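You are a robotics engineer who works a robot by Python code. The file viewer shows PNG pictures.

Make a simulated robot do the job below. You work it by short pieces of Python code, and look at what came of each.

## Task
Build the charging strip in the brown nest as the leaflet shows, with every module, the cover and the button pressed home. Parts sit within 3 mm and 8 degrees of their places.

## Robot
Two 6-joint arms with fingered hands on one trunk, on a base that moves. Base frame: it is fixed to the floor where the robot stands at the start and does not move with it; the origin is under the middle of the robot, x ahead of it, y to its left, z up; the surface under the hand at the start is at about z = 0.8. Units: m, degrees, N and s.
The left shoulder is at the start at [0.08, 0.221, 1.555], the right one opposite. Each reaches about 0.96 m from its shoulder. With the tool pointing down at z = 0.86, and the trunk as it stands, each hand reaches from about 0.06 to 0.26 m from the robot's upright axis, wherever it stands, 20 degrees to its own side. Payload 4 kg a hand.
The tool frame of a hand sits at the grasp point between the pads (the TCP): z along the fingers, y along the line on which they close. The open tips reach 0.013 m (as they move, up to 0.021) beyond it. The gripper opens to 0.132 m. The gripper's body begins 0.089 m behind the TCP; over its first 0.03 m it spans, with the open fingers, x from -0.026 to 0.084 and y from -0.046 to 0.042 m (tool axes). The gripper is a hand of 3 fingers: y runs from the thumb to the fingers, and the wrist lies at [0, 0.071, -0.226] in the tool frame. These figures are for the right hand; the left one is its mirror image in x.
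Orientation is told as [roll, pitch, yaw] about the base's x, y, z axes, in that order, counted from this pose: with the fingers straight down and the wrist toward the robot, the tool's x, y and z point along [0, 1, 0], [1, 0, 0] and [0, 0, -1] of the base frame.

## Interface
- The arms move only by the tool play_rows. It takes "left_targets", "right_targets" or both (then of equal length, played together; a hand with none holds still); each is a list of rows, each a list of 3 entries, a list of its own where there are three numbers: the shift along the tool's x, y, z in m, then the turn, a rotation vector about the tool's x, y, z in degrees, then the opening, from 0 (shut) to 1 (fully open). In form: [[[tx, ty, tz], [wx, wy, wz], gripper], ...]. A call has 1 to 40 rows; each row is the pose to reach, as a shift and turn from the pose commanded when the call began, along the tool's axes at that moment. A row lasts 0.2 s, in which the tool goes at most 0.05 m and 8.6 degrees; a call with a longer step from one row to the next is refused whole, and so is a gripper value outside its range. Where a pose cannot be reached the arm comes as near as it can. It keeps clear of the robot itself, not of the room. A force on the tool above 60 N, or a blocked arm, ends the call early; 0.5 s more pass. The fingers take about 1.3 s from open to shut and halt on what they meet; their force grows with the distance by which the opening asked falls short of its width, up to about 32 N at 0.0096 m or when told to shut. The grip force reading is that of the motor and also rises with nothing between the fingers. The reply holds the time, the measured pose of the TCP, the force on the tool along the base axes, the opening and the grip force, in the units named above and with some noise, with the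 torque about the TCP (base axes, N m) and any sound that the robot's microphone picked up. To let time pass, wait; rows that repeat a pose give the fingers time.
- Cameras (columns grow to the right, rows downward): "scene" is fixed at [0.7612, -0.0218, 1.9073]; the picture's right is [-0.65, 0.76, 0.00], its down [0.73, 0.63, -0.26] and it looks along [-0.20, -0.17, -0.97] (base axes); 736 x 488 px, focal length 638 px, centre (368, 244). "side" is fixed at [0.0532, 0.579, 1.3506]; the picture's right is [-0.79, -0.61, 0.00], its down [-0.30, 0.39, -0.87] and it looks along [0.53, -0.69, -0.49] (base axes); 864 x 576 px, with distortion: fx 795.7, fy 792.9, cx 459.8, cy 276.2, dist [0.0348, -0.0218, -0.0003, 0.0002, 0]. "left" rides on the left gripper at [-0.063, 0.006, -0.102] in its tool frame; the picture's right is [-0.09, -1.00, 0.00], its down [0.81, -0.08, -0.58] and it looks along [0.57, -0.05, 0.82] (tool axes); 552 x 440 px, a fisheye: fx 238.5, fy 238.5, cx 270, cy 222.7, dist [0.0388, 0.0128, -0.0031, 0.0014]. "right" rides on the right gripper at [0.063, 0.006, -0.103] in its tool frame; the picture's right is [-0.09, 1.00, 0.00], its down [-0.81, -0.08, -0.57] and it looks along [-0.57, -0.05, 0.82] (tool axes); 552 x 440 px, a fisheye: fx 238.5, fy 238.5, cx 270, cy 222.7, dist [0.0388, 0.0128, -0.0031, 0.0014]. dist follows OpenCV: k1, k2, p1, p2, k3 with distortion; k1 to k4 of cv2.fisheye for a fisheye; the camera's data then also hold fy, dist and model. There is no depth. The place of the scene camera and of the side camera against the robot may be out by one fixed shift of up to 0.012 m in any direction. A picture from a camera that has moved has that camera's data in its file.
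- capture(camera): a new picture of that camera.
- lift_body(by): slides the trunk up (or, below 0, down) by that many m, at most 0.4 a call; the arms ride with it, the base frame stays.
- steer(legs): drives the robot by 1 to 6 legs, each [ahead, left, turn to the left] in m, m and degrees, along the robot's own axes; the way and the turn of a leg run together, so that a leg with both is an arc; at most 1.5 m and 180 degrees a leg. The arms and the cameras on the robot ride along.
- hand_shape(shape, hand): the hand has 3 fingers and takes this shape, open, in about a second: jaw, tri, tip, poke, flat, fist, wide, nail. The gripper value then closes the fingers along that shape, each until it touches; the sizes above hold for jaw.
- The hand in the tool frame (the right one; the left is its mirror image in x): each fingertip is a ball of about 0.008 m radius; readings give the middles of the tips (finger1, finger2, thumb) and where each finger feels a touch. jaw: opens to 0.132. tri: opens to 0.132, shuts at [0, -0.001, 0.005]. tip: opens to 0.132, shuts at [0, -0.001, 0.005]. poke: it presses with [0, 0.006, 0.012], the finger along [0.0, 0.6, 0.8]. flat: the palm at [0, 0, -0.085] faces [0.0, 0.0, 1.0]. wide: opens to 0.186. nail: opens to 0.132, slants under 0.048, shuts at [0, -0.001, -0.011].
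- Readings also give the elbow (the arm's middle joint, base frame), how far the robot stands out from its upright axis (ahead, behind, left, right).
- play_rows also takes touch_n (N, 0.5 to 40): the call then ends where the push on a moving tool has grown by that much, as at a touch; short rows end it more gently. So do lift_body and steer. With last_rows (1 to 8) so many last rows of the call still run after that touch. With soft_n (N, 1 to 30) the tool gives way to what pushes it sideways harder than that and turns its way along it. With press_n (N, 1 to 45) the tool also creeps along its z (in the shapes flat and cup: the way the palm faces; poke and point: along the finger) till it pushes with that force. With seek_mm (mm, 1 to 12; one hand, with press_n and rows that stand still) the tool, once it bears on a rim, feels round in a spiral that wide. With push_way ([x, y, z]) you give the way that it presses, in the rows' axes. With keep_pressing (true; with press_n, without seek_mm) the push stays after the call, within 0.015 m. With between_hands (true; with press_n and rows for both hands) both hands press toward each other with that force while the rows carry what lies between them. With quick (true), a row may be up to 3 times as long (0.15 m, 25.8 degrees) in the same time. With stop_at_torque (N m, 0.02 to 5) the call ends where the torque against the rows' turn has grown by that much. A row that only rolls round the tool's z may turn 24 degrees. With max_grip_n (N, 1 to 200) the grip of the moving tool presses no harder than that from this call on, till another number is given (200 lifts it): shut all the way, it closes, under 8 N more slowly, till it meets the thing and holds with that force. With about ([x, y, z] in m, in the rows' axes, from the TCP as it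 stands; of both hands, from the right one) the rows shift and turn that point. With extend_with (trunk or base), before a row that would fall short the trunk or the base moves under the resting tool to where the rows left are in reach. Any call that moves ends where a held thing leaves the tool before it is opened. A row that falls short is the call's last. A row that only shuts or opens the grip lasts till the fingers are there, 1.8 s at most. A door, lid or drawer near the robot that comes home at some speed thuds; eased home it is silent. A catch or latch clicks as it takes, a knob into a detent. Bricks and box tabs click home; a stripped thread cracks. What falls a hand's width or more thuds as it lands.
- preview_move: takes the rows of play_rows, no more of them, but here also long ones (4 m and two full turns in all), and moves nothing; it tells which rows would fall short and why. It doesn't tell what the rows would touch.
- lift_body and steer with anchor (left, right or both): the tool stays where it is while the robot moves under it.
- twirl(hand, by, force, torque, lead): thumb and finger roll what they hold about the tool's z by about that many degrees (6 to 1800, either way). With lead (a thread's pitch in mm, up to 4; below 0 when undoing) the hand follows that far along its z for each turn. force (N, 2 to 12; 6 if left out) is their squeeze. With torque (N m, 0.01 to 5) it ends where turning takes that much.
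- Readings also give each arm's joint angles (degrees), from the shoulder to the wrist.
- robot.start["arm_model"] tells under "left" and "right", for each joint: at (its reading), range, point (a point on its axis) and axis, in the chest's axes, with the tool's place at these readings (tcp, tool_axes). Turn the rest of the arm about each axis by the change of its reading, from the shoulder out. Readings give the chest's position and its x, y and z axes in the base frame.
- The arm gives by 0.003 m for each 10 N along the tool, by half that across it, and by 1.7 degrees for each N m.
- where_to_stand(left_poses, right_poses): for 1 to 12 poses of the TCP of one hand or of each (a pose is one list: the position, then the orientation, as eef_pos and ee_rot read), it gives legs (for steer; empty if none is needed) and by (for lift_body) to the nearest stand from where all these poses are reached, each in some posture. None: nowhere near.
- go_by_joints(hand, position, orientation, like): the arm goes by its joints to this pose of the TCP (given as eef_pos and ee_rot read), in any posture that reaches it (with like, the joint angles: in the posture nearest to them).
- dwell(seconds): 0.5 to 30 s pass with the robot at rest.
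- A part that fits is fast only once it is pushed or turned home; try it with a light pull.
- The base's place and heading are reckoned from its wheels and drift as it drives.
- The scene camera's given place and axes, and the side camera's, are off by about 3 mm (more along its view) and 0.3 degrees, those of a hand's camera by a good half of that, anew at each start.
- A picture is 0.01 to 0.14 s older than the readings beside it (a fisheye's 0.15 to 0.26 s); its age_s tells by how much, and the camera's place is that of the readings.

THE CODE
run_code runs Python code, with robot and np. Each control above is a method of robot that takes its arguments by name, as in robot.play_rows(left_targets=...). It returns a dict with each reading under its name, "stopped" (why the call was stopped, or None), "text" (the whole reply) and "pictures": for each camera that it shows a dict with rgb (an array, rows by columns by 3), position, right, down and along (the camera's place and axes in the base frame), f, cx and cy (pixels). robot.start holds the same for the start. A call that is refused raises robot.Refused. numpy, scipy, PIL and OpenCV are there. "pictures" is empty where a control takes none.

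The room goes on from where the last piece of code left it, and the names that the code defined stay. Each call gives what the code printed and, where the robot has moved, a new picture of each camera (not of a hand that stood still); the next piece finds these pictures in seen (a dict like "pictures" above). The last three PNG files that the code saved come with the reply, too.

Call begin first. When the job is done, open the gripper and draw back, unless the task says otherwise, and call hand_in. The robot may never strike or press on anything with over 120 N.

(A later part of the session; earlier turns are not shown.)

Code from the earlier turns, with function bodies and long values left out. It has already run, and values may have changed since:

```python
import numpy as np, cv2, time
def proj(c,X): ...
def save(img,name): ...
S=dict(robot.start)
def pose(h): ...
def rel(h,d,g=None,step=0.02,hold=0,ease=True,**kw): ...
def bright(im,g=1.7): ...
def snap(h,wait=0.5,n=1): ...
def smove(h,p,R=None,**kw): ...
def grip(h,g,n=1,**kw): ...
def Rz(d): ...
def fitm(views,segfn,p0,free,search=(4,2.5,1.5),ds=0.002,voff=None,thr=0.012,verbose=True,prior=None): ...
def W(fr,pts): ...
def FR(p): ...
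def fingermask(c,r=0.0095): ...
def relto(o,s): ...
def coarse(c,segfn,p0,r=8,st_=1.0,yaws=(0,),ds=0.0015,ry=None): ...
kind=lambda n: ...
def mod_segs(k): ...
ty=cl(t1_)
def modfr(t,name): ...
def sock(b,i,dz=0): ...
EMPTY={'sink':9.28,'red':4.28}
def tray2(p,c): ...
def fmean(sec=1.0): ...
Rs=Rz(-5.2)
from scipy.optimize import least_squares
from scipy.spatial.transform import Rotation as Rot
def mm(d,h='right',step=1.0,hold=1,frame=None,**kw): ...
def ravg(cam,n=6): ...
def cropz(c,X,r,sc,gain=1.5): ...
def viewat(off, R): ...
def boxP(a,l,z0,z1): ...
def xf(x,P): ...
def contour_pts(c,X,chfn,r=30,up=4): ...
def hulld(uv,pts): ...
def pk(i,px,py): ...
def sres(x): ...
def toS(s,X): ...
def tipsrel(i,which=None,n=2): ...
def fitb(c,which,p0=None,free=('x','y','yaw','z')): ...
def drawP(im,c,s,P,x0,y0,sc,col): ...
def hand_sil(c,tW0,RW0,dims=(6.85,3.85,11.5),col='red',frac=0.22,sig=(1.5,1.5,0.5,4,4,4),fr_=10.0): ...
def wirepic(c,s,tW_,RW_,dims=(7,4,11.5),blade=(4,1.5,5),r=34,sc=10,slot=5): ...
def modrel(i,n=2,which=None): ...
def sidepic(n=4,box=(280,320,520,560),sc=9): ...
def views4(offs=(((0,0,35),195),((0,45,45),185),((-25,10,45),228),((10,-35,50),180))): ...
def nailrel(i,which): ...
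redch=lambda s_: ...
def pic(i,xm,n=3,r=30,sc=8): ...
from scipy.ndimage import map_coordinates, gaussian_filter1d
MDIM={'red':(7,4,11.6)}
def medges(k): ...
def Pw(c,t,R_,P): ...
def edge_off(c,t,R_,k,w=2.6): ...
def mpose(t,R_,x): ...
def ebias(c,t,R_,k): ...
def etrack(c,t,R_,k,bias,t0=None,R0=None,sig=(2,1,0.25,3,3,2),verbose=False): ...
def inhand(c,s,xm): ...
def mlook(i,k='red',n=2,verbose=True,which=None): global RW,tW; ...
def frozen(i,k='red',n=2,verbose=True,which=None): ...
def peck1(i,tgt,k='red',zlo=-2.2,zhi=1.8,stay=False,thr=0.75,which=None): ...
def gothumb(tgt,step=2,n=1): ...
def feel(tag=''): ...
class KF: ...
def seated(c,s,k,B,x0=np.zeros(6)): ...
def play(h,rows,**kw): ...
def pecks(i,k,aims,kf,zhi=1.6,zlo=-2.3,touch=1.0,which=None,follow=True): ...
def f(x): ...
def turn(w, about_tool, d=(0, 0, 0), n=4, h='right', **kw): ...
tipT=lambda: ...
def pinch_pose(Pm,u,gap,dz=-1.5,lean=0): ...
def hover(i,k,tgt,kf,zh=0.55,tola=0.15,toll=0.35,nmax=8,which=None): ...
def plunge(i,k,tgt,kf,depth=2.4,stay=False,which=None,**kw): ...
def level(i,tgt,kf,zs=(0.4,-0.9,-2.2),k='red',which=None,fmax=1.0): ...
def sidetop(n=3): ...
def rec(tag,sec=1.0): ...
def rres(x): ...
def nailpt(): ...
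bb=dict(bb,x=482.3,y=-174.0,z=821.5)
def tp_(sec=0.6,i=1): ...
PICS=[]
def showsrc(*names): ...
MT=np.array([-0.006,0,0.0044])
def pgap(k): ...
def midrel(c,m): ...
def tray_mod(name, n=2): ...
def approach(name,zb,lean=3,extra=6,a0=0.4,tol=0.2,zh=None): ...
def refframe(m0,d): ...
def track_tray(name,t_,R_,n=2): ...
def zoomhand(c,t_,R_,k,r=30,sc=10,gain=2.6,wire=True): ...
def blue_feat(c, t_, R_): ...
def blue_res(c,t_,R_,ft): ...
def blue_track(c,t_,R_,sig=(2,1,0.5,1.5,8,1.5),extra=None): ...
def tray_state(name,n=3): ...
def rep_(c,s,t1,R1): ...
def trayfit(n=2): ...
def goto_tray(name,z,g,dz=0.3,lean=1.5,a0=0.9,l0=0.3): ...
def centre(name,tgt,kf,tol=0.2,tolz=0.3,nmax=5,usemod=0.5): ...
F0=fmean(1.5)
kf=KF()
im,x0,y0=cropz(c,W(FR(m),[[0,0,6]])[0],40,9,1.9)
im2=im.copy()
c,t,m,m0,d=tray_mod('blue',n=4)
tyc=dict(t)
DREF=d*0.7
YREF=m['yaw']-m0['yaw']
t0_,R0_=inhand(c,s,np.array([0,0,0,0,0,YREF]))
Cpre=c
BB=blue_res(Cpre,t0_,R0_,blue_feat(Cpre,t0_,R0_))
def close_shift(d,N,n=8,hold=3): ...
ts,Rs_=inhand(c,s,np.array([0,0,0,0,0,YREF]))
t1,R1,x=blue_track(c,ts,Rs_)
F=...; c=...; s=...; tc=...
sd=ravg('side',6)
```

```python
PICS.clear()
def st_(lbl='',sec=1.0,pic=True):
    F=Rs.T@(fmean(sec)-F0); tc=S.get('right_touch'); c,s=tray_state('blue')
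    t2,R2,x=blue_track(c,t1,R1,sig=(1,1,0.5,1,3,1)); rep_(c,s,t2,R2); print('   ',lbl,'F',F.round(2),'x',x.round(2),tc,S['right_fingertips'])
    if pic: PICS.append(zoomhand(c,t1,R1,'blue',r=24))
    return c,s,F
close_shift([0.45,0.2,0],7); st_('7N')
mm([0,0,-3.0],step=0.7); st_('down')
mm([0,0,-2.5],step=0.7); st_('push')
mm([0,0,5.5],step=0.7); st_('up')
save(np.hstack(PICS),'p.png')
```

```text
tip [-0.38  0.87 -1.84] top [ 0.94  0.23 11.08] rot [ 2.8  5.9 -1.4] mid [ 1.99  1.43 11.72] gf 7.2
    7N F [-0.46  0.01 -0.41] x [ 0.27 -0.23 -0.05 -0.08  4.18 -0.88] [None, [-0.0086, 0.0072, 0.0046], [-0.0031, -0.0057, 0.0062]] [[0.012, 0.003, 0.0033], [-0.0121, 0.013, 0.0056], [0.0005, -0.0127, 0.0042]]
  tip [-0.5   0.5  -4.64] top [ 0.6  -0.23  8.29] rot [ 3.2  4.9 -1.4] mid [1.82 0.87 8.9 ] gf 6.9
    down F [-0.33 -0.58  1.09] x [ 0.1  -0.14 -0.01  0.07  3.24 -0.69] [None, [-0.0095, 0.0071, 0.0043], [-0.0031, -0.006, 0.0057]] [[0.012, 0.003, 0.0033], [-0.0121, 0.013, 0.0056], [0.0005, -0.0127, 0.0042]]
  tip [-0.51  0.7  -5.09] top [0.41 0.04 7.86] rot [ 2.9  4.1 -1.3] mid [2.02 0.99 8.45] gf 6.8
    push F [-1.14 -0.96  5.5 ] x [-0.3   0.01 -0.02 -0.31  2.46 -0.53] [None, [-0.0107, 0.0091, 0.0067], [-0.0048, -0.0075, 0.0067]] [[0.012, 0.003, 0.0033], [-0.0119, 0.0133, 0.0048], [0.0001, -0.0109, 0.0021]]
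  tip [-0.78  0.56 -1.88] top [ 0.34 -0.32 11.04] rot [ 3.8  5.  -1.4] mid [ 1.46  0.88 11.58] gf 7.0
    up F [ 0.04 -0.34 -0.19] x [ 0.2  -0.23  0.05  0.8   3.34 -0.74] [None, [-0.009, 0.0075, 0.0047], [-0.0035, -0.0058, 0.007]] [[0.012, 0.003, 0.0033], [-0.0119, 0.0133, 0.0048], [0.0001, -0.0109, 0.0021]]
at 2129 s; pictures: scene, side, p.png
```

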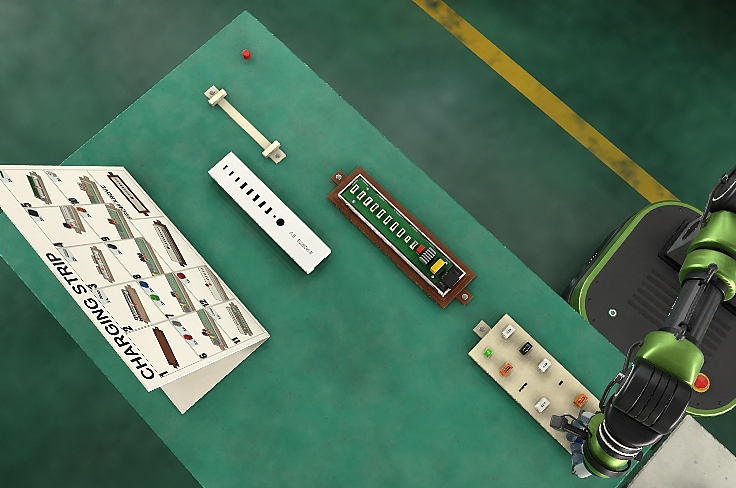

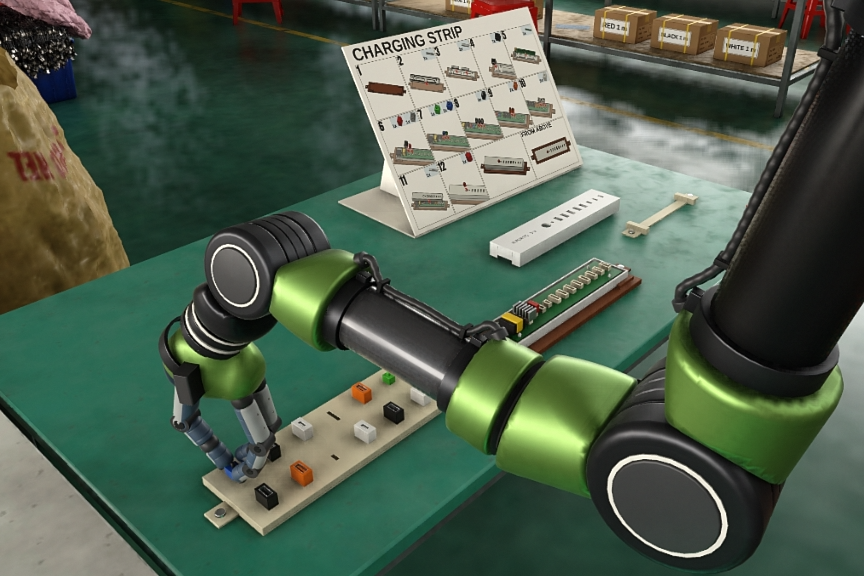

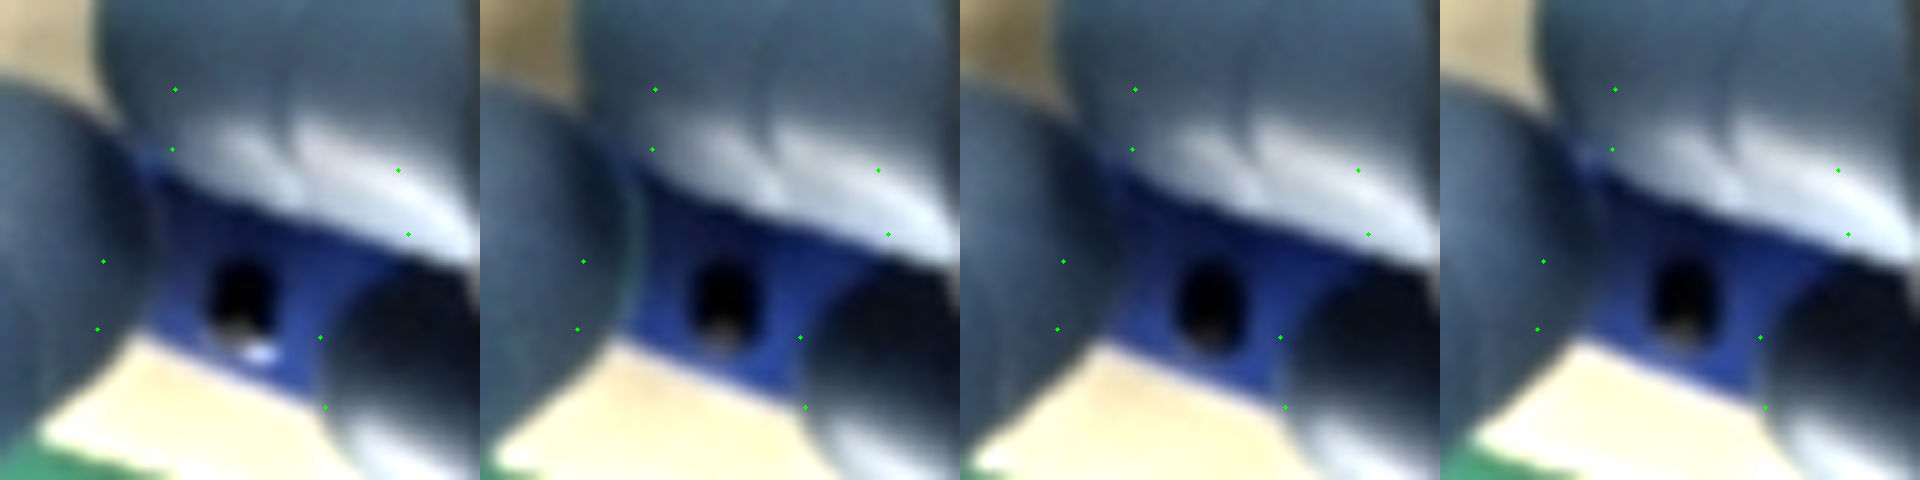

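```python
c,s=tray_state('blue',n=4); m0=dict(s); s0=refframe(s,-2*DREF)
ts,Rs_=inhand(c,s0,np.zeros(6)); zup=midrel(c,s0)[2]-8.65
ts,Rs_=inhand(c,s0,np.array([0,0,zup,0,0,0]))
tW,RW,x=blue_track(c,ts,Rs_,sig=(1,1,0.15,0.7,0.9,6)); rep_(c,s0,tW,RW); print(x.round(2))
mm([0,0,9],step=1.0)
c,s=tray_state('blue',n=4); t2,R2,x=blue_track(c,tW,RW,sig=(1,1,0.3,1,1,3)); print('after lift',x.round(2)); rep_(c,refframe(s,-2*DREF),t2,R2)
tW,RW=t2,R2; EMPTY['blue']=5.28
def carry(i,z=13):
    p0=pose('right')[0]; rel('right',[0,0,0.875-p0[2]],step=0.012)
    s=sock(bb,i,z); Rw=Rz(s['yaw'])@RW.T; p=W(FR(s),[[0,0,0]])[0]-Rw@tW
    smove('right',np.r_[p[:2],0.875],Rw,step=0.03); smove('right',p,Rw,step=0.005,hold=1,touch_n=3)
carry(2)
F0=fmean(1.5); print(F0)
def sstate(i,track,n=2,which=None,verbose=True):
    c=snap('right',n=n); b=fitb(c,range(i+1,min(12,i+9)) if which is None else which); s=sock(b,i)
    p,R=c['tp'],c['tR']; tip=toS(s,p+R@(tW+RW@np.array([0,0,-0.005]))); rv=Rot.from_matrix(Rz(s['yaw']).T@R@RW).as_rotvec(degrees=True)
    x=track(c)
    if verbose: print('tip',tip.round(2),'rot',rv.round(1),'drift',x.round(2),'gf',S['right_grasp_force'],'fit',b['_n'],round(b['_e'],2))
    return c,s,tip,rv,x
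trk=lambda c: blue_track(c,tW,RW,sig=(1,1,0.3,1,1,3))[2]
c,s,tip,rv,x=sstate(2,trk,n=3)
save(wirepic(c,s,tW,RW,dims=MDIM['blue'],r=50,sc=8,slot=5),'p.png')
```

```text
tip [ 0.72  0.51 -2.09] top [ 0.72  0.25 10.91] rot [ 1.1  0.1 -5.1] mid [ 1.65  1.34 11.53] gf 7.3
[ 0.72  0.24  0.02  1.13  0.09 -5.1 ]
after lift [ 0.05 -0.18  0.    0.35  0.1  -1.78]
  tip [1.08 1.35 6.98] top [ 1.09  1.03 19.97] rot [ 1.4  0.1 -6.8] mid [ 1.98  2.3  20.6 ] gf 6.8
[-0.23  0.19  0.18]
tip [ 0.57 -0.67  6.76] rot [-0.3 -0.  -0.2] drift [ 0.2   0.37  0.12  2.61 -0.04  0.88] gf 6.9 fit 401 0.14
at 2142 s; pictures: scene, right, side, p.png
```

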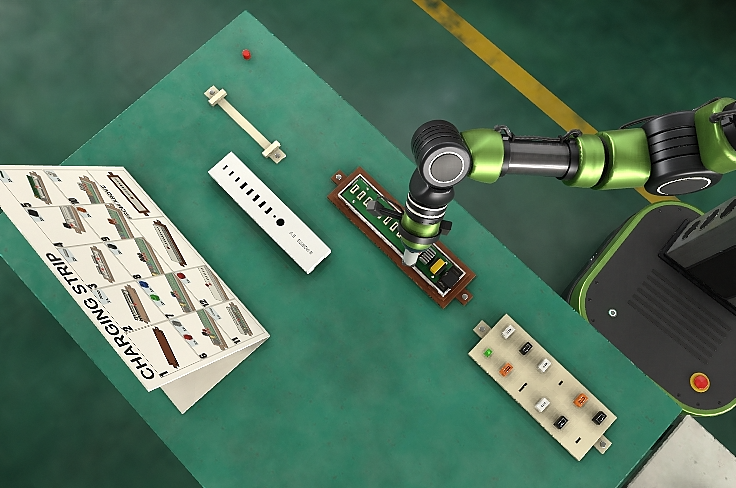

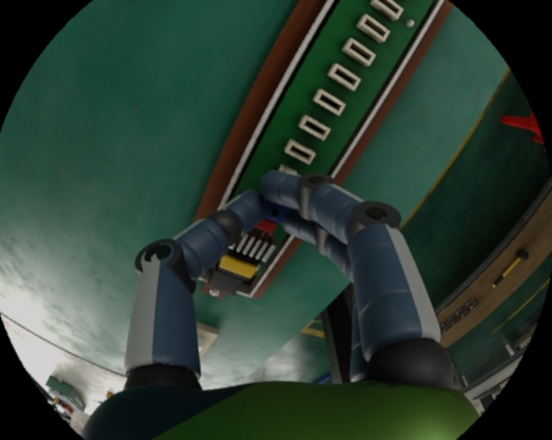

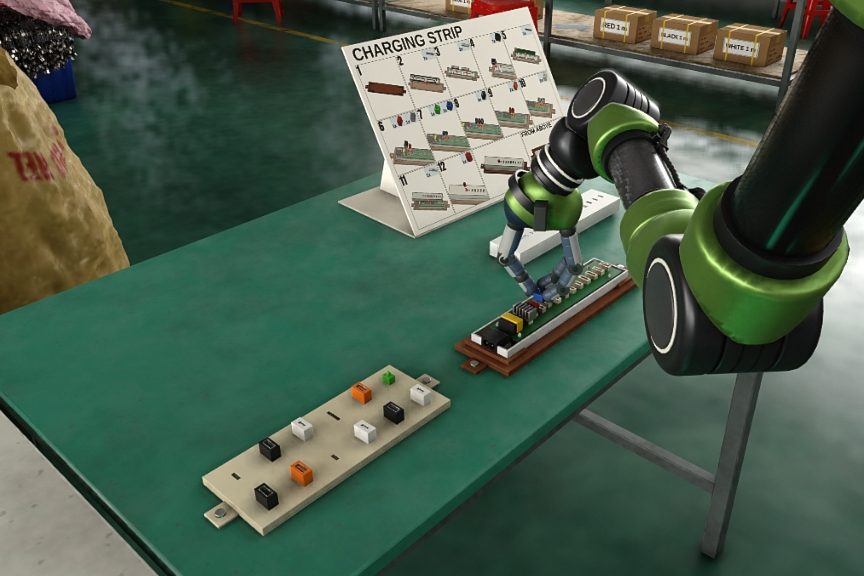

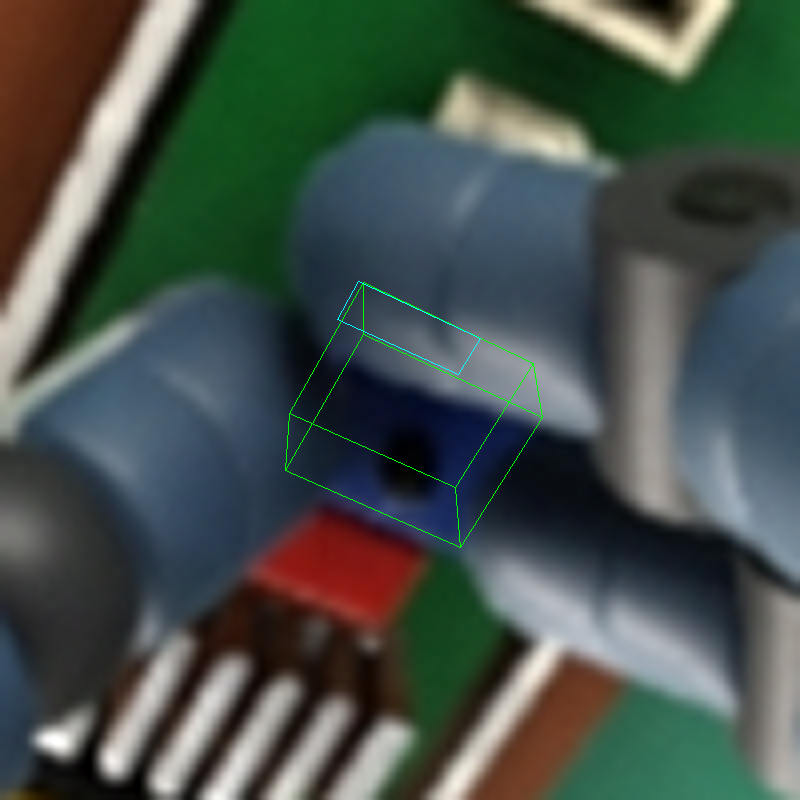

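```python
def hover2(i,tgt,kf,trk,zh=0.8,tola=0.15,toll=0.15,nmax=10,which=None):
    for it in range(nmax):
        c,s,tip,rv,x=sstate(i,trk,n=1,which=which,verbose=False); kf.obs(tip)
        if abs(tip[0]-tgt[0])<tola and abs(tip[1]-tgt[1])<toll and abs(tip[2]-zh)<0.5: break
        if it<nmax-1:
            if it and np.linalg.norm(np.r_[tgt,zh]-kf.m)<0.25:
                mm([0.4,0.4,1.2],step=9,hold=0); kf.m+= [0.4,0.4,1.2]
            kf.go(np.r_[tgt,zh]+np.random.uniform(-0.05,0.05,3),q=0.15,step=3)
    return c,s,tip,x,it
def plunge2(i,tgt,kf,trk,depth=2.6,which=None,**kw):
    c,s,tip0,x0,it=hover2(i,tgt,kf,trk,which=which,**kw)
    mm([0,0,-depth],step=9,hold=1)
    F=Rs.T@(fmean(0.6)-F0)
    c,s,tip,rv,x=sstate(i,trk,n=1,which=which,verbose=False)
    ok=F[2]<0.8
    print(i,'hover',tip0.round(2),it,'to',tip.round(2),'F',F.round(2),'drift0',x0.round(2),'drift',x.round(2),'FREE' if ok else 'blocked')
    mm([0,0,depth+0.8],step=9); kf.m[2]+=0.8
    return ok,tip
mm([0,-31,0],step=5)
kf=KF(); c,s,tip,rv,x=sstate(4,trk); kf.obs(tip); kf.go([0.25,0.15,3],step=2,touch_n=3)
for tg in ([0.25,0.15],[0.25,0.75],[0.25,-0.45]):
    plunge2(4,tg,kf,trk,tola=0.4,toll=0.2)
```

```text
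tip [ 1.02 -0.71  7.03] rot [-0.2 -0.1 -0.2] drift [ 0.13  0.18  0.03  0.64  0.15 -2.77] gf 6.8 fit 376 0.13
4 hover [0.16 0.13 0.45] 1 to [-0.28  0.21 -1.08] F [ 0.19 -0.14  0.04] drift0 [ 0.1   0.29  0.07  1.37 -0.06  1.11] drift [ 0.24  0.22  0.07  1.61 -0.07  1.26] FREE
4 hover [0.44 0.87 1.11] 2 to [0.15 1.02 0.22] F [0.09 0.2  3.36] drift0 [ 0.19  0.3   0.1   2.21 -0.01  0.33] drift [-0.33  0.68  0.1   1.34 -0.09  1.24] blocked
4 hover [ 0.19 -0.48  0.52] 4 to [ 0.48 -0.22 -0.89] F [ 0.02 -0.14  0.22] drift0 [ 0.31  0.12  0.07  1.7  -0.01  0.21] drift [-0.52  0.28  0.05  0.47  0.21 -4.14] FREE
at 2164 s; pictures: scene, right, side
```

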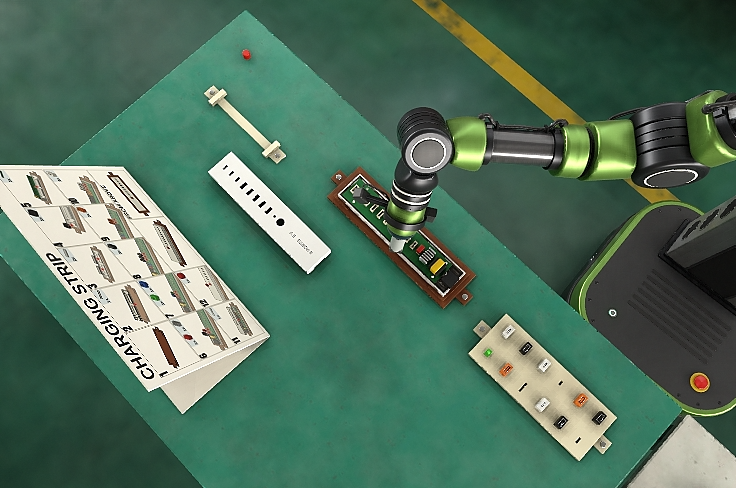

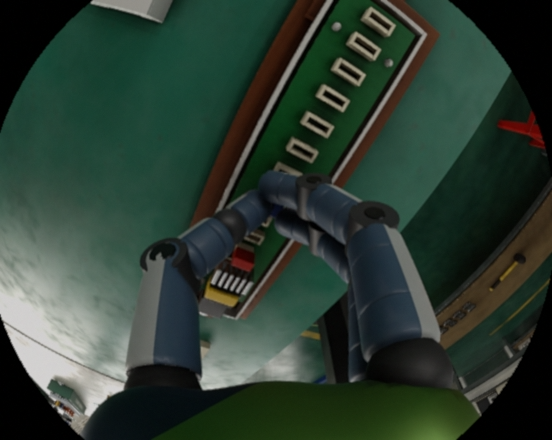

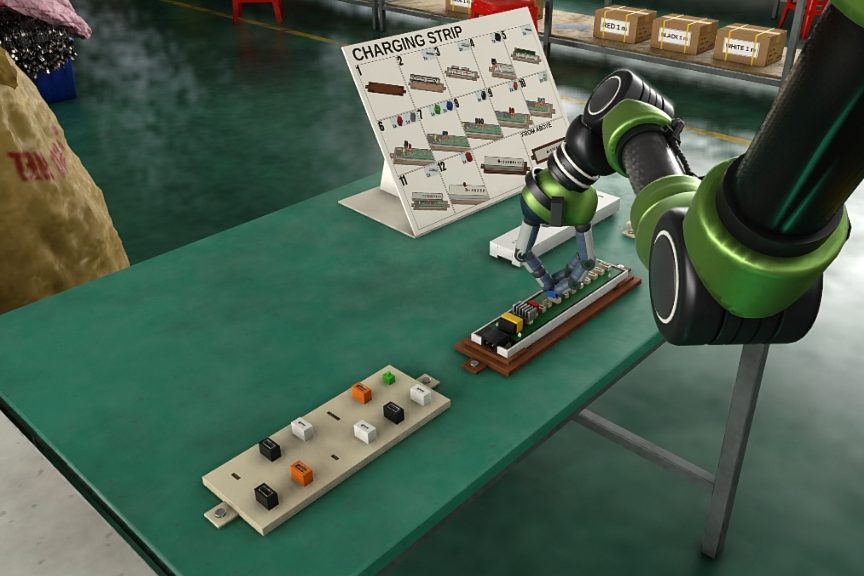

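```python
for tg in ([0.2,-0.95],[1.7,-0.1],[-1.3,-0.1]):
    plunge2(4,tg,kf,trk,tola=0.25,toll=0.25)
```

```text
code229:14: RuntimeWarning: invalid value encountered in scalar divide
  wt=np.clip(g-0.5*g[j],0,None)*(np.abs(ss-ss[j])<2); out.append((uv[4]+n*(wt@ss/wt.sum()),n,P[4]))
Traceback (most recent call last):
  File "code240", line 3, in hover2
    c,s,tip,rv,x=sstate(i,trk,n=1,which=which,verbose=False); kf.obs(tip)
                 ~~~~~~^^^^^^^^^^^^^^^^^^^^^^^^^^^^^^^^^^^^^
  File "code239", line 17, in sstate
    x=track(c)
  File "code239", line 20, in <lambda>
    trk=lambda c: blue_track(c,tW,RW,sig=(1,1,0.3,1,1,3))[2]
                  ~~~~~~~~~~^^^^^^^^^^^^^^^^^^^^^^^^^^^^^
  File "code229", line 25, in blue_track
    x=least_squares(f,x).x; tc,Rc=mpose(t_,R_,x)
      ~~~~~~~~~~~~~^^^^^
ValueError: Residuals are not finite in the initial point.
at 2164 s; pictures: scene, side
```

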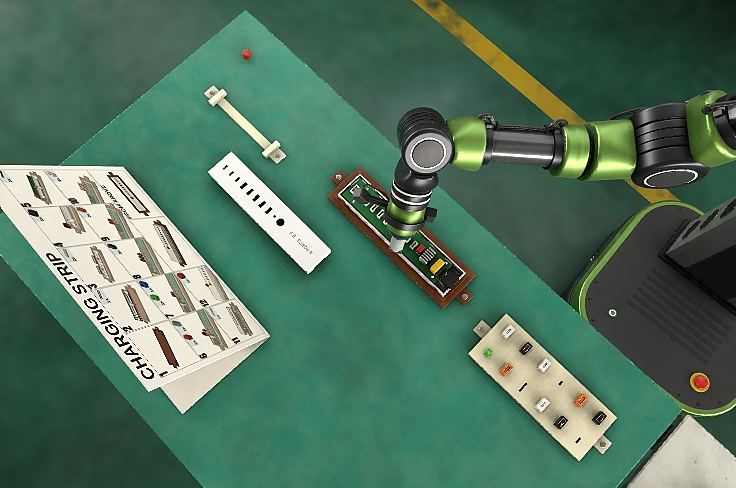

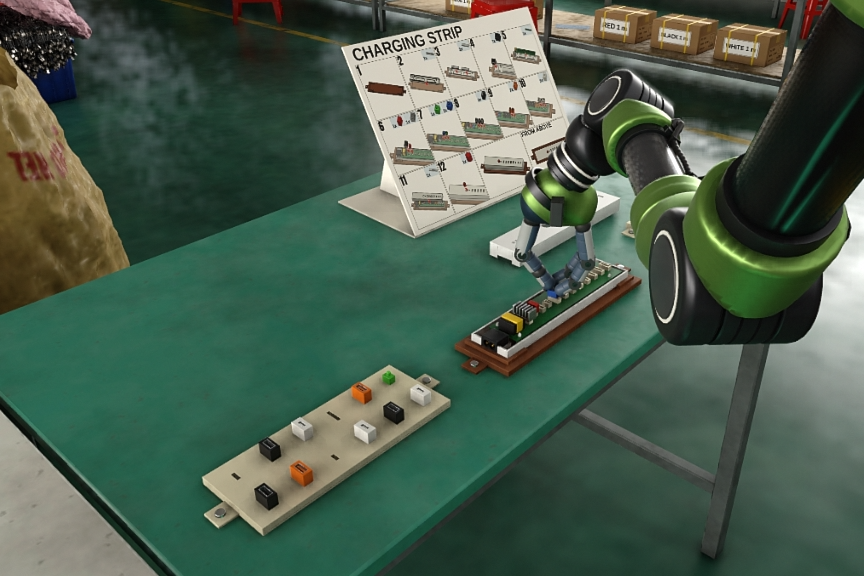

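```python
def trk(c):
    try:
        with np.errstate(all='ignore'): return blue_track(c,tW,RW,sig=(1,1,0.3,1,1,3))[2]
    except Exception: return np.full(6,np.nan)
c,s,tip,rv,x=sstate(4,trk,n=6)
save(np.hstack([zoomhand(c,tW,RW,'blue',r=24,gain=3.5),sidepic(4,box=(272,312,532,572),sc=12)]),'p.png'); print(S['right_fingertips'],S.get('right_touch'))
```

```text
tip [-0.1  -0.24  1.71] rot [-0.1  0.  -0.2] drift [nan nan nan nan nan nan] gf 7.2 fit 368 0.15
[[0.0117, 0.0018, 0.0038], [-0.0126, 0.0087, 0.0058], [0.0002, -0.0081, 0.0032]] None
at 2165 s; pictures: scene, side, p.png
```

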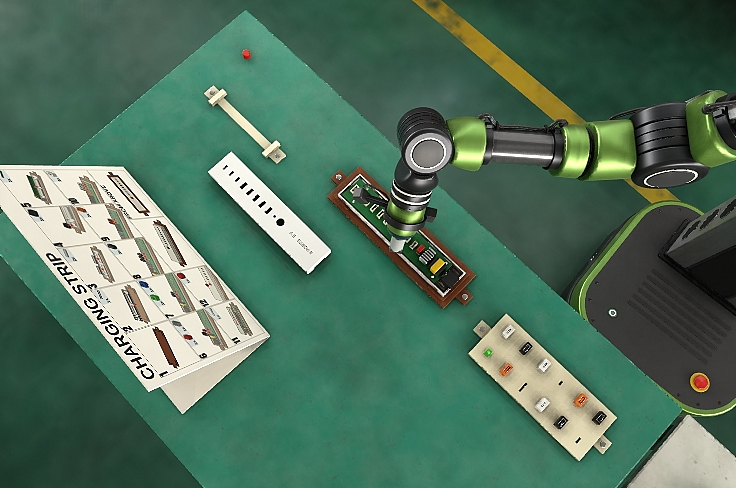

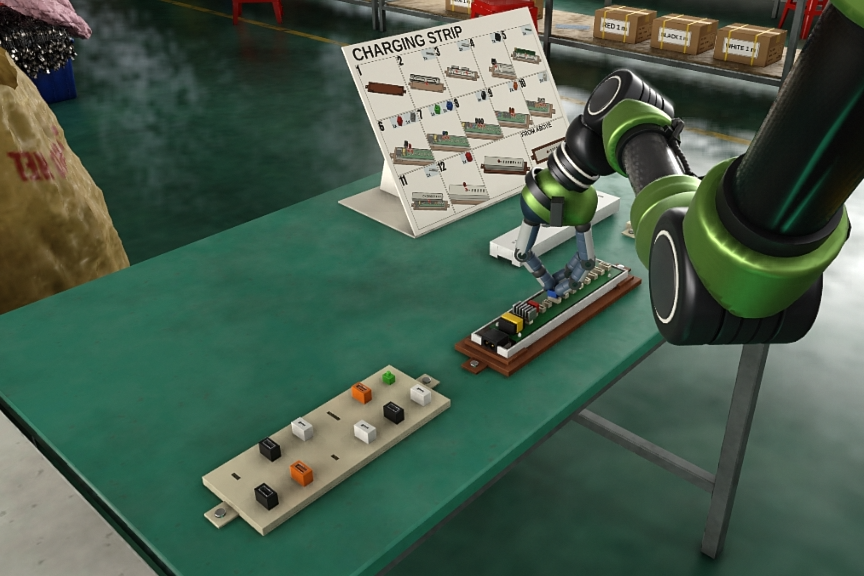

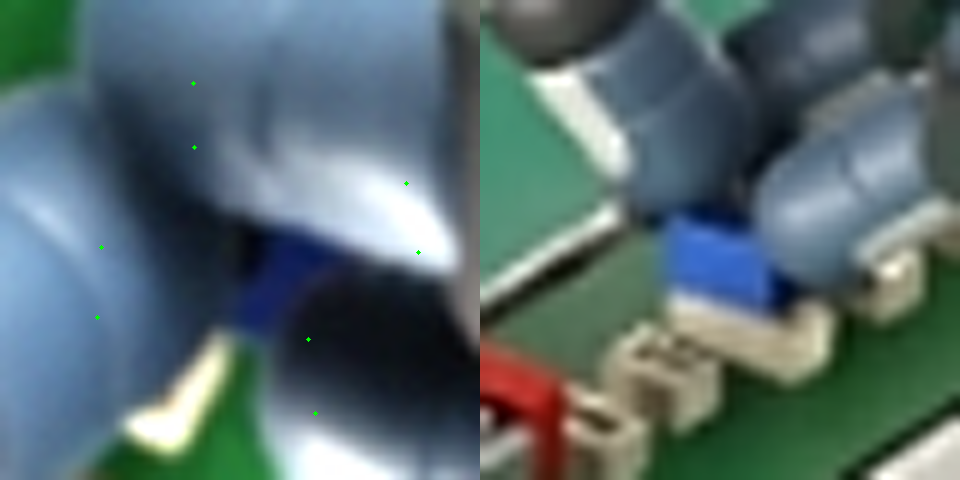

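```python
grip('right',0.12,n=4,max_grip_n=4); mm([0,0,8],step=2)
def board_mod(i,k,n=3,which=None,r=1.4):
    c=fingermask(snap('right',n=n),r=0.0085); b=fitb(c,range(i+1,min(12,i+9)) if which is None else which); s=sock(b,i); f=mod_segs(k)
    m=coarse(c,f,s,r=r,st_=0.7,ds=0.0007,yaws=(-4,0,4)); m=fitm([c],f,m,['x','y','yaw'],search=(2,1.5,1),ds=0.0005,verbose=False)
    return c,s,m,relto(m,s)[0],m['yaw']-s['yaw']
c,s,m,d,dy=board_mod(4,'blue'); print(d,dy,midrel(c,s))
off,R=pinch_pose([0.6,0,22],[1,0,0],pgap('blue'),dz=-0.3,lean=12)
smove('right',W(FR(s),[off])[0],R,step=0.004,astep=3,hold=1,touch_n=3)
c,s,m,d,dy=board_mod(4,'blue',n=4); print(d,dy,midrel(c,s))
im,x0,y0=cropz(c,W(FR(m),[[0,0,4]])[0],40,9,2.4); im2=im.copy(); drawP(im2,c,m,boxP(6.8,5.8,0,8.2),x0,y0,9,(0,255,0))
save(np.hstack([im,im2]),'p.png')
```

```text
[0.7545 0.7316 0.    ] 1.7038308836848857 [ 1.372   0.6379 23.5263]
[ 1.0553 -2.2554  0.    ] 2.3293636022372968 [-0.0762 -0.0866 21.9963]
at 2171 s; pictures: scene, right, side, p.png
```

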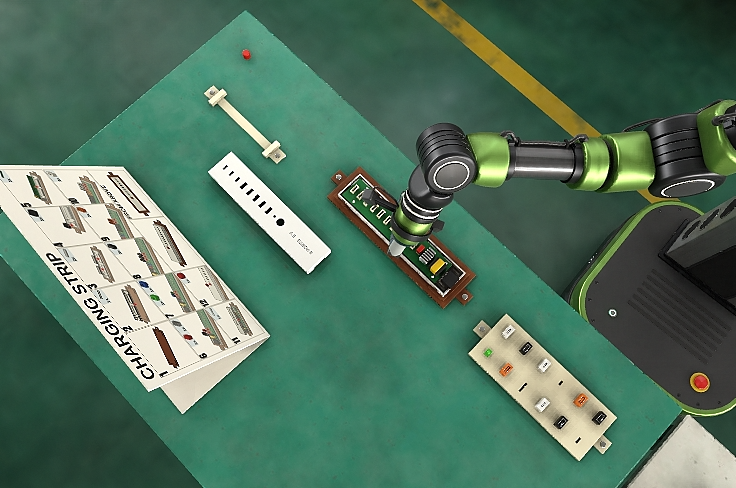

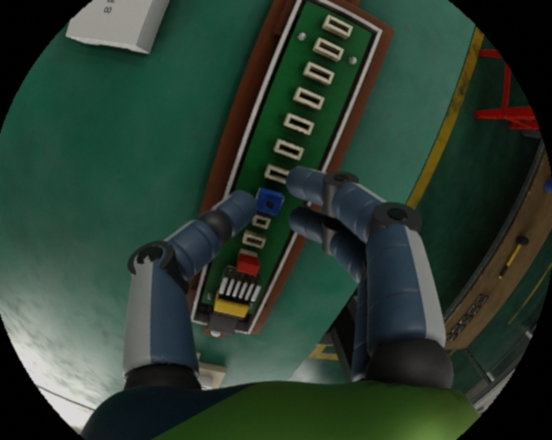

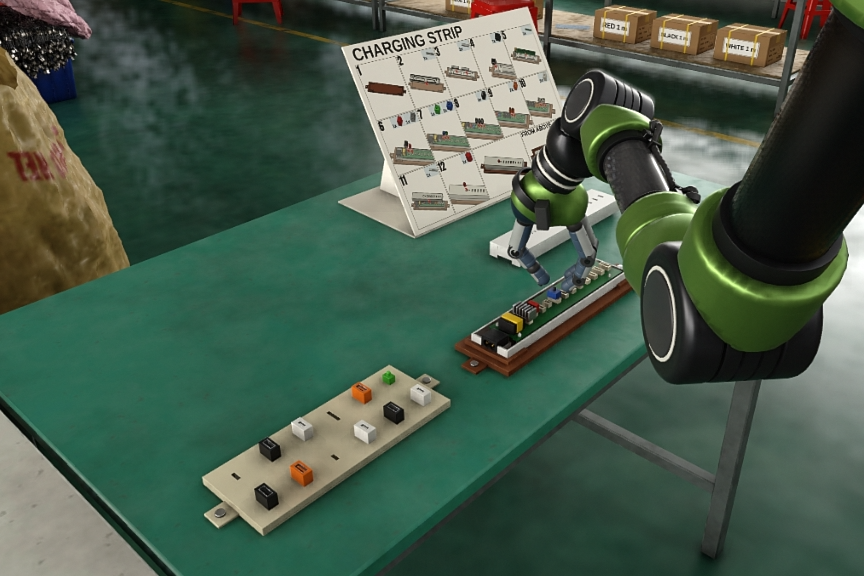

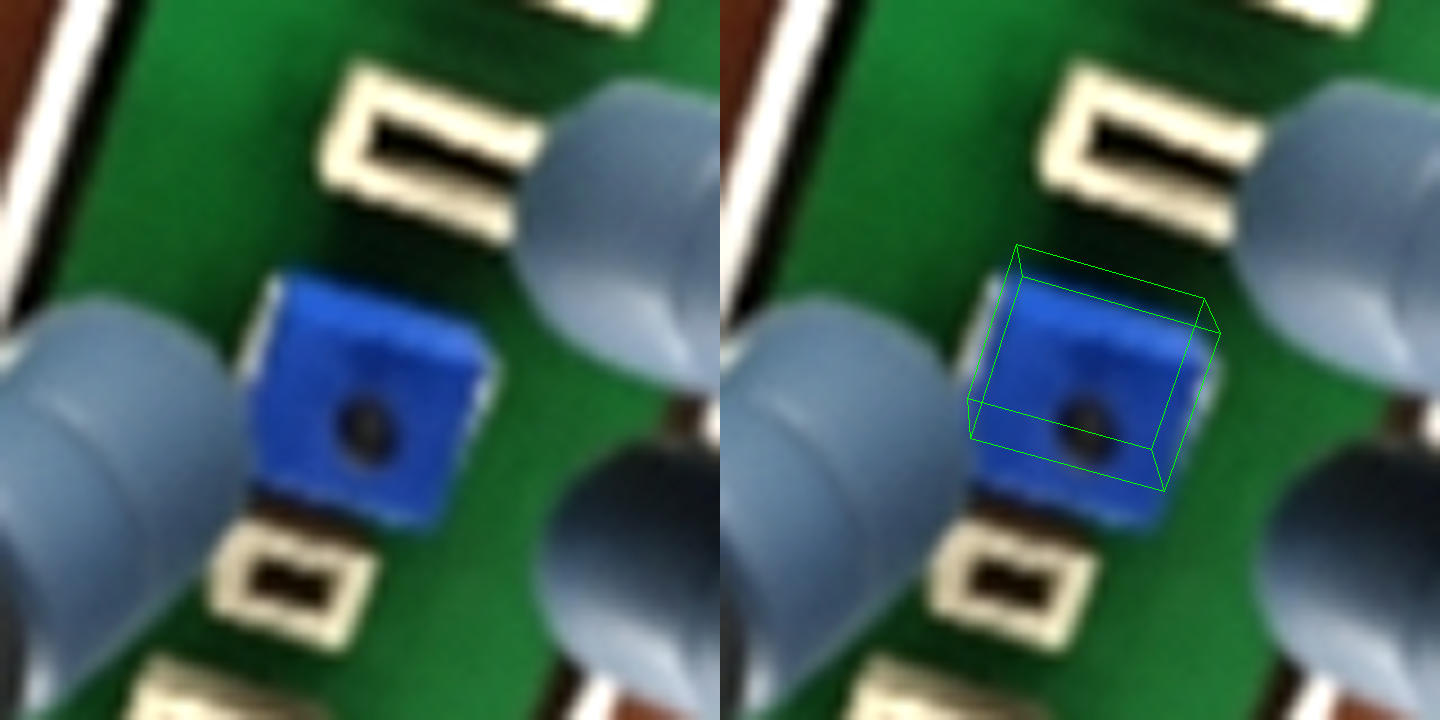

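```python
from scipy.spatial import ConvexHull
def poseX(s,x,P):
    R=Rot.from_euler('xyz',x[3:6],degrees=True).as_matrix(); return W(FR(s),np.array(P,float)@R.T+x[:3])
def sil_obs(c,s,x,dims,ch,w=3.0,mask=None,gmin=2.0,skip=None):
    A,L,H=dims; P=boxP(A,L,0,H); uv=proj(c,poseX(s,x,P)); hv=list(ConvexHull(uv).vertices); cen=uv.mean(0); out=[]
    img=c['rgb'].astype(float)
    for i,j in zip(hv,hv[1:]+hv[:1]):
        ln=np.linalg.norm(uv[j]-uv[i]); n=int((ln-3)/1.5)
        if n<1: continue
        d=(uv[j]-uv[i])/ln; nn=np.array([d[1],-d[0]]); nn*=np.sign((cen-uv[i])@nn)
        for f in (1.5+(np.arange(n)+.5)/n*(ln-3))/ln:
            Pm=P[i]+(P[j]-P[i])*f; q=uv[i]+(uv[j]-uv[i])*f
            if skip and skip(Pm): continue
            if mask is not None and any(mask[int(round((q+nn*t)[1])),int(round((q+nn*t)[0]))] for t in (-2,0,2)): continue
            ss=np.arange(-w-2.5,w+2.51,0.1); Q=q+ss[None,:,None]*nn+np.array([-.6,0,.6])[:,None,None]*d
            col=np.stack([map_coordinates(img[...,k],[Q[...,1],Q[...,0]],order=1).mean(0) for k in range(3)],1)
            if ch is None:
                g=np.linalg.norm(gaussian_filter1d(col,5,axis=0,order=1),axis=1)*10
            else: g=gaussian_filter1d(col@np.array(ch),5,order=1)*10
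            g1=np.where(np.abs(ss)<=w,g*np.exp(-0.5*(ss/(w*1.2))**2),-1e9); jx=g1.argmax()
            if g[jx]<gmin or abs(ss[jx])>w-0.15: continue
            wt=np.clip(g-0.6*g[jx],0,None)*(np.abs(ss-ss[jx])<1.6)
            out.append((Pm,q+nn*(wt@ss/wt.sum()),nn,g[jx]))
    return out
def sil_fit(c,s,dims,ch,x0=None,sig=(3,3,0.05,0.3,0.3,5),sb=0.4,ws=(3.5,2.2,1.6),mask=None,xp=None,**kw):
    x=np.r_[np.zeros(6) if x0 is None else np.array(x0,float)[:6],0.0]; xp=x[:6].copy() if xp is None else np.array(xp,float)
    for w in ws:
        ob=sil_obs(c,s,x,dims,ch,w,mask,**kw)
        if len(ob)<5: return x,ob,9
        P=np.array([o[0] for o in ob]); Q=np.array([o[1] for o in ob]); N=np.array([o[2] for o in ob])
        f=lambda x: np.r_[(((Q-proj(c,poseX(s,x,P)))*N).sum(1)+x[6])/0.35,(x[:6]-xp)/np.array(sig),x[6]/sb]
        sol=least_squares(f,x,loss='soft_l1'); x=sol.x
    return x,ob,float(np.sqrt(np.mean(sol.fun[:len(ob)]**2))*0.35)
def sil_pic(c,s,x,dims,ob=(),r=26,sc=9,gain=2.4):
    im,x0,y0=cropz(c,poseX(s,x,[[0,0,dims[2]/2]])[0],r,sc,gain)
    uv=(proj(c,poseX(s,x,boxP(dims[0],dims[1],0,dims[2])))-[x0,y0]+0.5)*sc
    for i,j in ((0,1),(1,2),(2,3),(3,0),(4,5),(5,6),(6,7),(7,4),(0,4),(1,5),(2,6),(3,7)): cv2.line(im,tuple(int(a) for a in uv[i]),tuple(int(a) for a in uv[j]),(255,255,0),1)
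    for o in ob: u=(o[1]-[x0,y0]+0.5)*sc; cv2.circle(im,(int(u[0]),int(u[1])),2,(255,0,0),-1)
    return im
def tipmask(c,r=(0.0076,0.0076,0.0088)):
    m=np.zeros(c['rgb'].shape[:2],np.uint8)
    for i,t in enumerate(c['tips']):
        sg=1 if i<2 else -1
        for k in np.linspace(0,1,10):
            X=c['tp']+c['tR']@(t+k*np.array([0,sg*0.018,-0.020])); uv=proj(c,X); d=np.linalg.norm(X-c['position'])
            cv2.circle(m,(int(round(uv[0]*8)),int(round(uv[1]*8))),int(8*245*r[i]/d),1,-1,shift=3)
    return m>0
CB=(-0.55,-0.45,1.0)
x,ob,e=sil_fit(c,s,MDIM['blue'],CB,mask=tipmask(c)); print(x.round(2),len(ob),e)
P_=[sil_pic(c,s,x,MDIM['blue'],ob)]
m0=None
for cc,nm in ((Cpre,'tray'),):
    t=fitm([cc],tray2,dict(tyc),['x','y','yaw','z'],search=(2,1.5,1),ds=0.0007,verbose=False); s2=modfr(t,'blue')
    x2,ob2,e=sil_fit(cc,s2,MDIM['blue'],CB,mask=tipmask(cc)); print(nm,x2.round(2),len(ob2),e); P_.append(sil_pic(cc,s2,x2,MDIM['blue'],ob2))
save(np.hstack(P_),'p.png')
```

```text
[ 0.93  0.26 -0.   -0.23  0.36  1.51  0.67] 39 0.43440902972489726
tray [ 0.24  0.64 -0.   -0.1   0.1   0.16  0.22] 38 0.3693205383509367
at 2171 s; pictures: p.png
```

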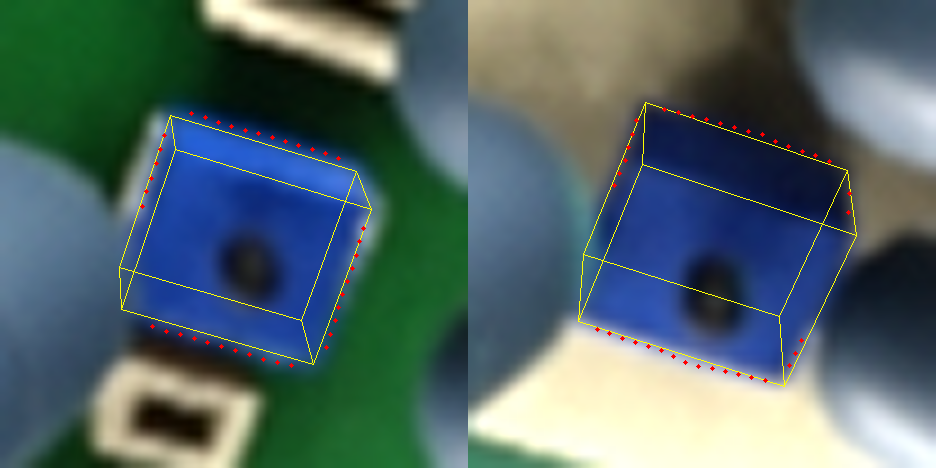

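```python
MDIM['blue']=(6.65,6.05,8.1); SCH={'blue':CB}
def bmod(i,k,x0=None,n=3,which=None,**kw):
    c=fingermask(snap('right',n=n),r=0.0085); b=fitb(c,range(i+1,min(12,i+9)) if which is None else which); s=sock(b,i)
    x,ob,e=sil_fit(c,s,MDIM[k],SCH[k],x0=x0,mask=tipmask(c),**kw); return c,s,x,ob,e
def servo_mid(getf,tgt,kf,tol=0.25,tolz=0.35,nmax=6,touch=3):
    tgt=np.array(tgt,float)
    for it in range(nmax+1):
        c,s=getf(); q=midrel(c,s); kf.obs(q); e=q-tgt
        print('  mid',q.round(2),'F',np.round(Rs.T@(np.array(S['right_force'])-F0),1),S.get('right_touch'))
        if (np.abs(e[:2]).max()<tol and abs(e[2])<tolz) or it==nmax: break
        if it and np.linalg.norm(tgt-kf.m)<0.3: kf.m=kf.m+0.5*(q-kf.m)
        kf.go(tgt+np.random.uniform(-0.04,0.04,3),step=1.5,q=0.15,touch_n=touch)
    return c,s
def bget(i,n=1):
    c=fingermask(snap('right',n=n),r=0.0085); return c,sock(fitb(c,range(i+1,min(12,i+9))),i)
c,s,xm,ob,e=bmod(4,'blue',n=4); print(xm.round(2),e)
F0=fmean(1.5)
kf=KF(); servo_mid(lambda:bget(4),[xm[0]+0.5,xm[1],12],kf,tol=0.6,tolz=1)
servo_mid(lambda:bget(4),[xm[0]+0.5,xm[1],6.5],kf,tol=0.3,tolz=0.4)
c,s,xm2,ob,e=bmod(4,'blue',x0=xm,n=4); print(xm2.round(2),e,midrel(c,s),fmean(0.8)-F0,S.get('right_touch'))
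save(np.hstack([sil_pic(c,s,xm2,MDIM['blue'],ob,r=30,sc=8),sidepic(4,box=(272,312,532,572),sc=12)]),'p.png')
```

```text
[ 0.8   0.31  0.   -0.1   0.11  2.41  0.49] 0.16038957679779708
  mid [-0.14 -0.06 21.94] F [ 0.2  0.2 -0.2] None
  mid [ 1.29  0.2  12.18] F [ 0.6 -0.6 -0.4] None
  mid [ 1.29  0.19 12.17] F [-0.4 -0.1  0.7] None
  mid [0.9  0.42 6.49] F [-0.1 -0.   0.2] None
  mid [0.94 0.42 6.46] F [ 0.3 -0.8 -0.4] None
  mid [1.94 0.62 6.  ] F [0.1 0.3 0.8] None
  mid [1.92 0.61 5.97] F [-0.9  0.  -0.5] None
  mid [1.6  0.5  6.73] F [-0.3  0.9  0.8] None
  mid [1.63 0.5  6.66] F [0.3 0.3 0. ] None
[ 0.38  0.44  0.   -0.22  0.29  1.75  0.3 ] 0.28714677976867115 [1.6074 0.5017 6.6443] [0.13 0.09 0.14] None
at 2185 s; pictures: scene, right, side, p.png
```

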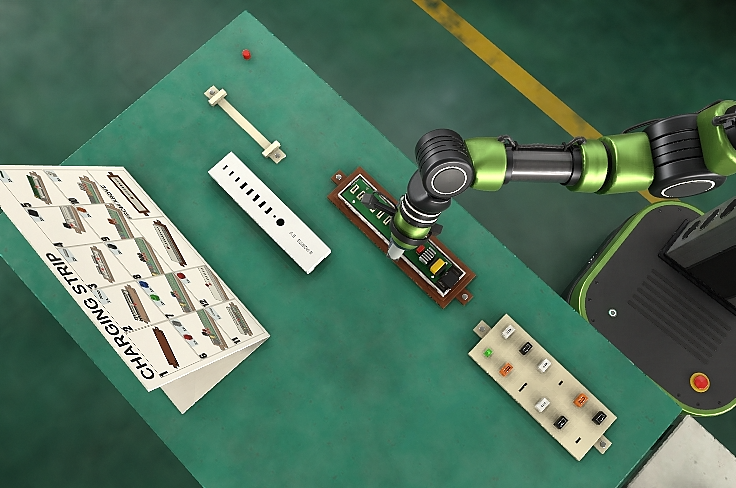

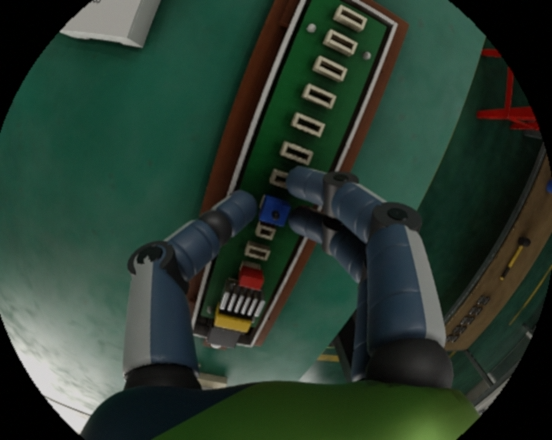

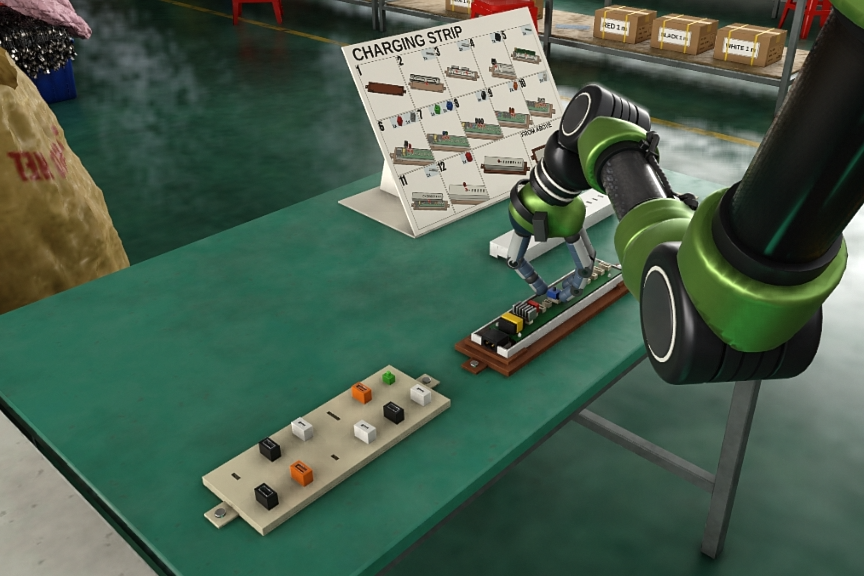

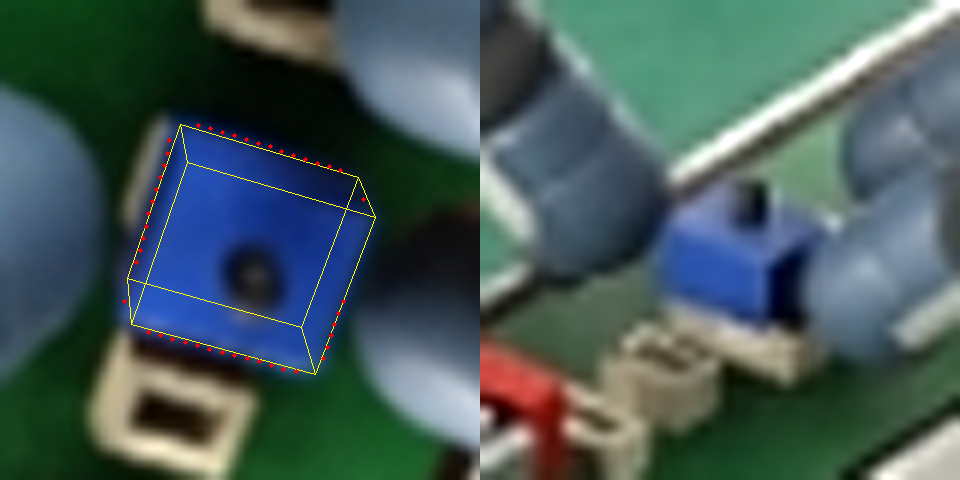

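```python
def close_shift(d,N,n=8,hold=4,yaw=0):
    Rc=pose('right')[1]; v=Rc.T@(Rs@np.array(d,float))/1000; w=Rc.T@np.array([0,0,float(yaw)])
    rows=[[list(map(float,v*(j+1)/n)),list(map(float,w*(j+1)/n)),0.0] for j in range(n)]
    return play('right',rows+rows[-1:]*hold,max_grip_n=N,about=list(map(float,MT)))
XM=np.array([0.55,0.35,0,0,0,2.0]); t0_,R0_=inhand(c,s,XM); Cpre=c
BB=blue_res(Cpre,t0_,R0_,blue_feat(Cpre,t0_,R0_)); print(BB)
PICS.clear(); PICS.append(zoomhand(c,t0_,R0_,'blue',r=24,gain=3))
close_shift([0.1,0.7,0],9,yaw=2.5)
def bst(i,ref,lbl='',sec=1.0,sig=(2,1,0.3,1,1.5,5)):
    F=Rs.T@(fmean(sec)-F0); tc=S.get('right_touch'); c,s=bget(i,3)
    ts,Rs_=inhand(c,s,XM) if ref is None else ref
    try: t2,R2,x=blue_track(c,ts,Rs_,sig=sig)
    except Exception: t2,R2,x=ts,Rs_,np.full(6,np.nan)
    rep_(c,s,t2,R2); print('   ',lbl,'F',F.round(2),'x',x.round(2),tc,S['right_fingertips'])
    PICS.append(zoomhand(c,t2,R2,'blue',r=24,gain=3)); return c,s,t2,R2,F
c,s,t1,R1,F=bst(4,None)
PICS.append(sidepic(4,box=(272,312,532,572),sc=12)); save(np.hstack(PICS),'p.png')
```

```text
[-0.1531 -0.5504 -1.0568 -0.986 ]
  tip [-1.57  0.43 -4.88] top [-1.55 -0.07  8.11] rot [ 2.2 -0.   3.6] mid [1.28 0.63 6.65] gf 9.0
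     F [-0.05  0.13  0.08] x [-2.12 -0.37  0.11  2.2  -0.04  1.65] [None, [-0.009, 0.009, 0.0051], [-0.0028, -0.0035, 0.0037]] [[0.012, 0.0021, 0.0016], [-0.0121, 0.0132, 0.0056], [-0.0002, -0.0105, 0.0038]]
at 2189 s; pictures: scene, right, side, p.png
```

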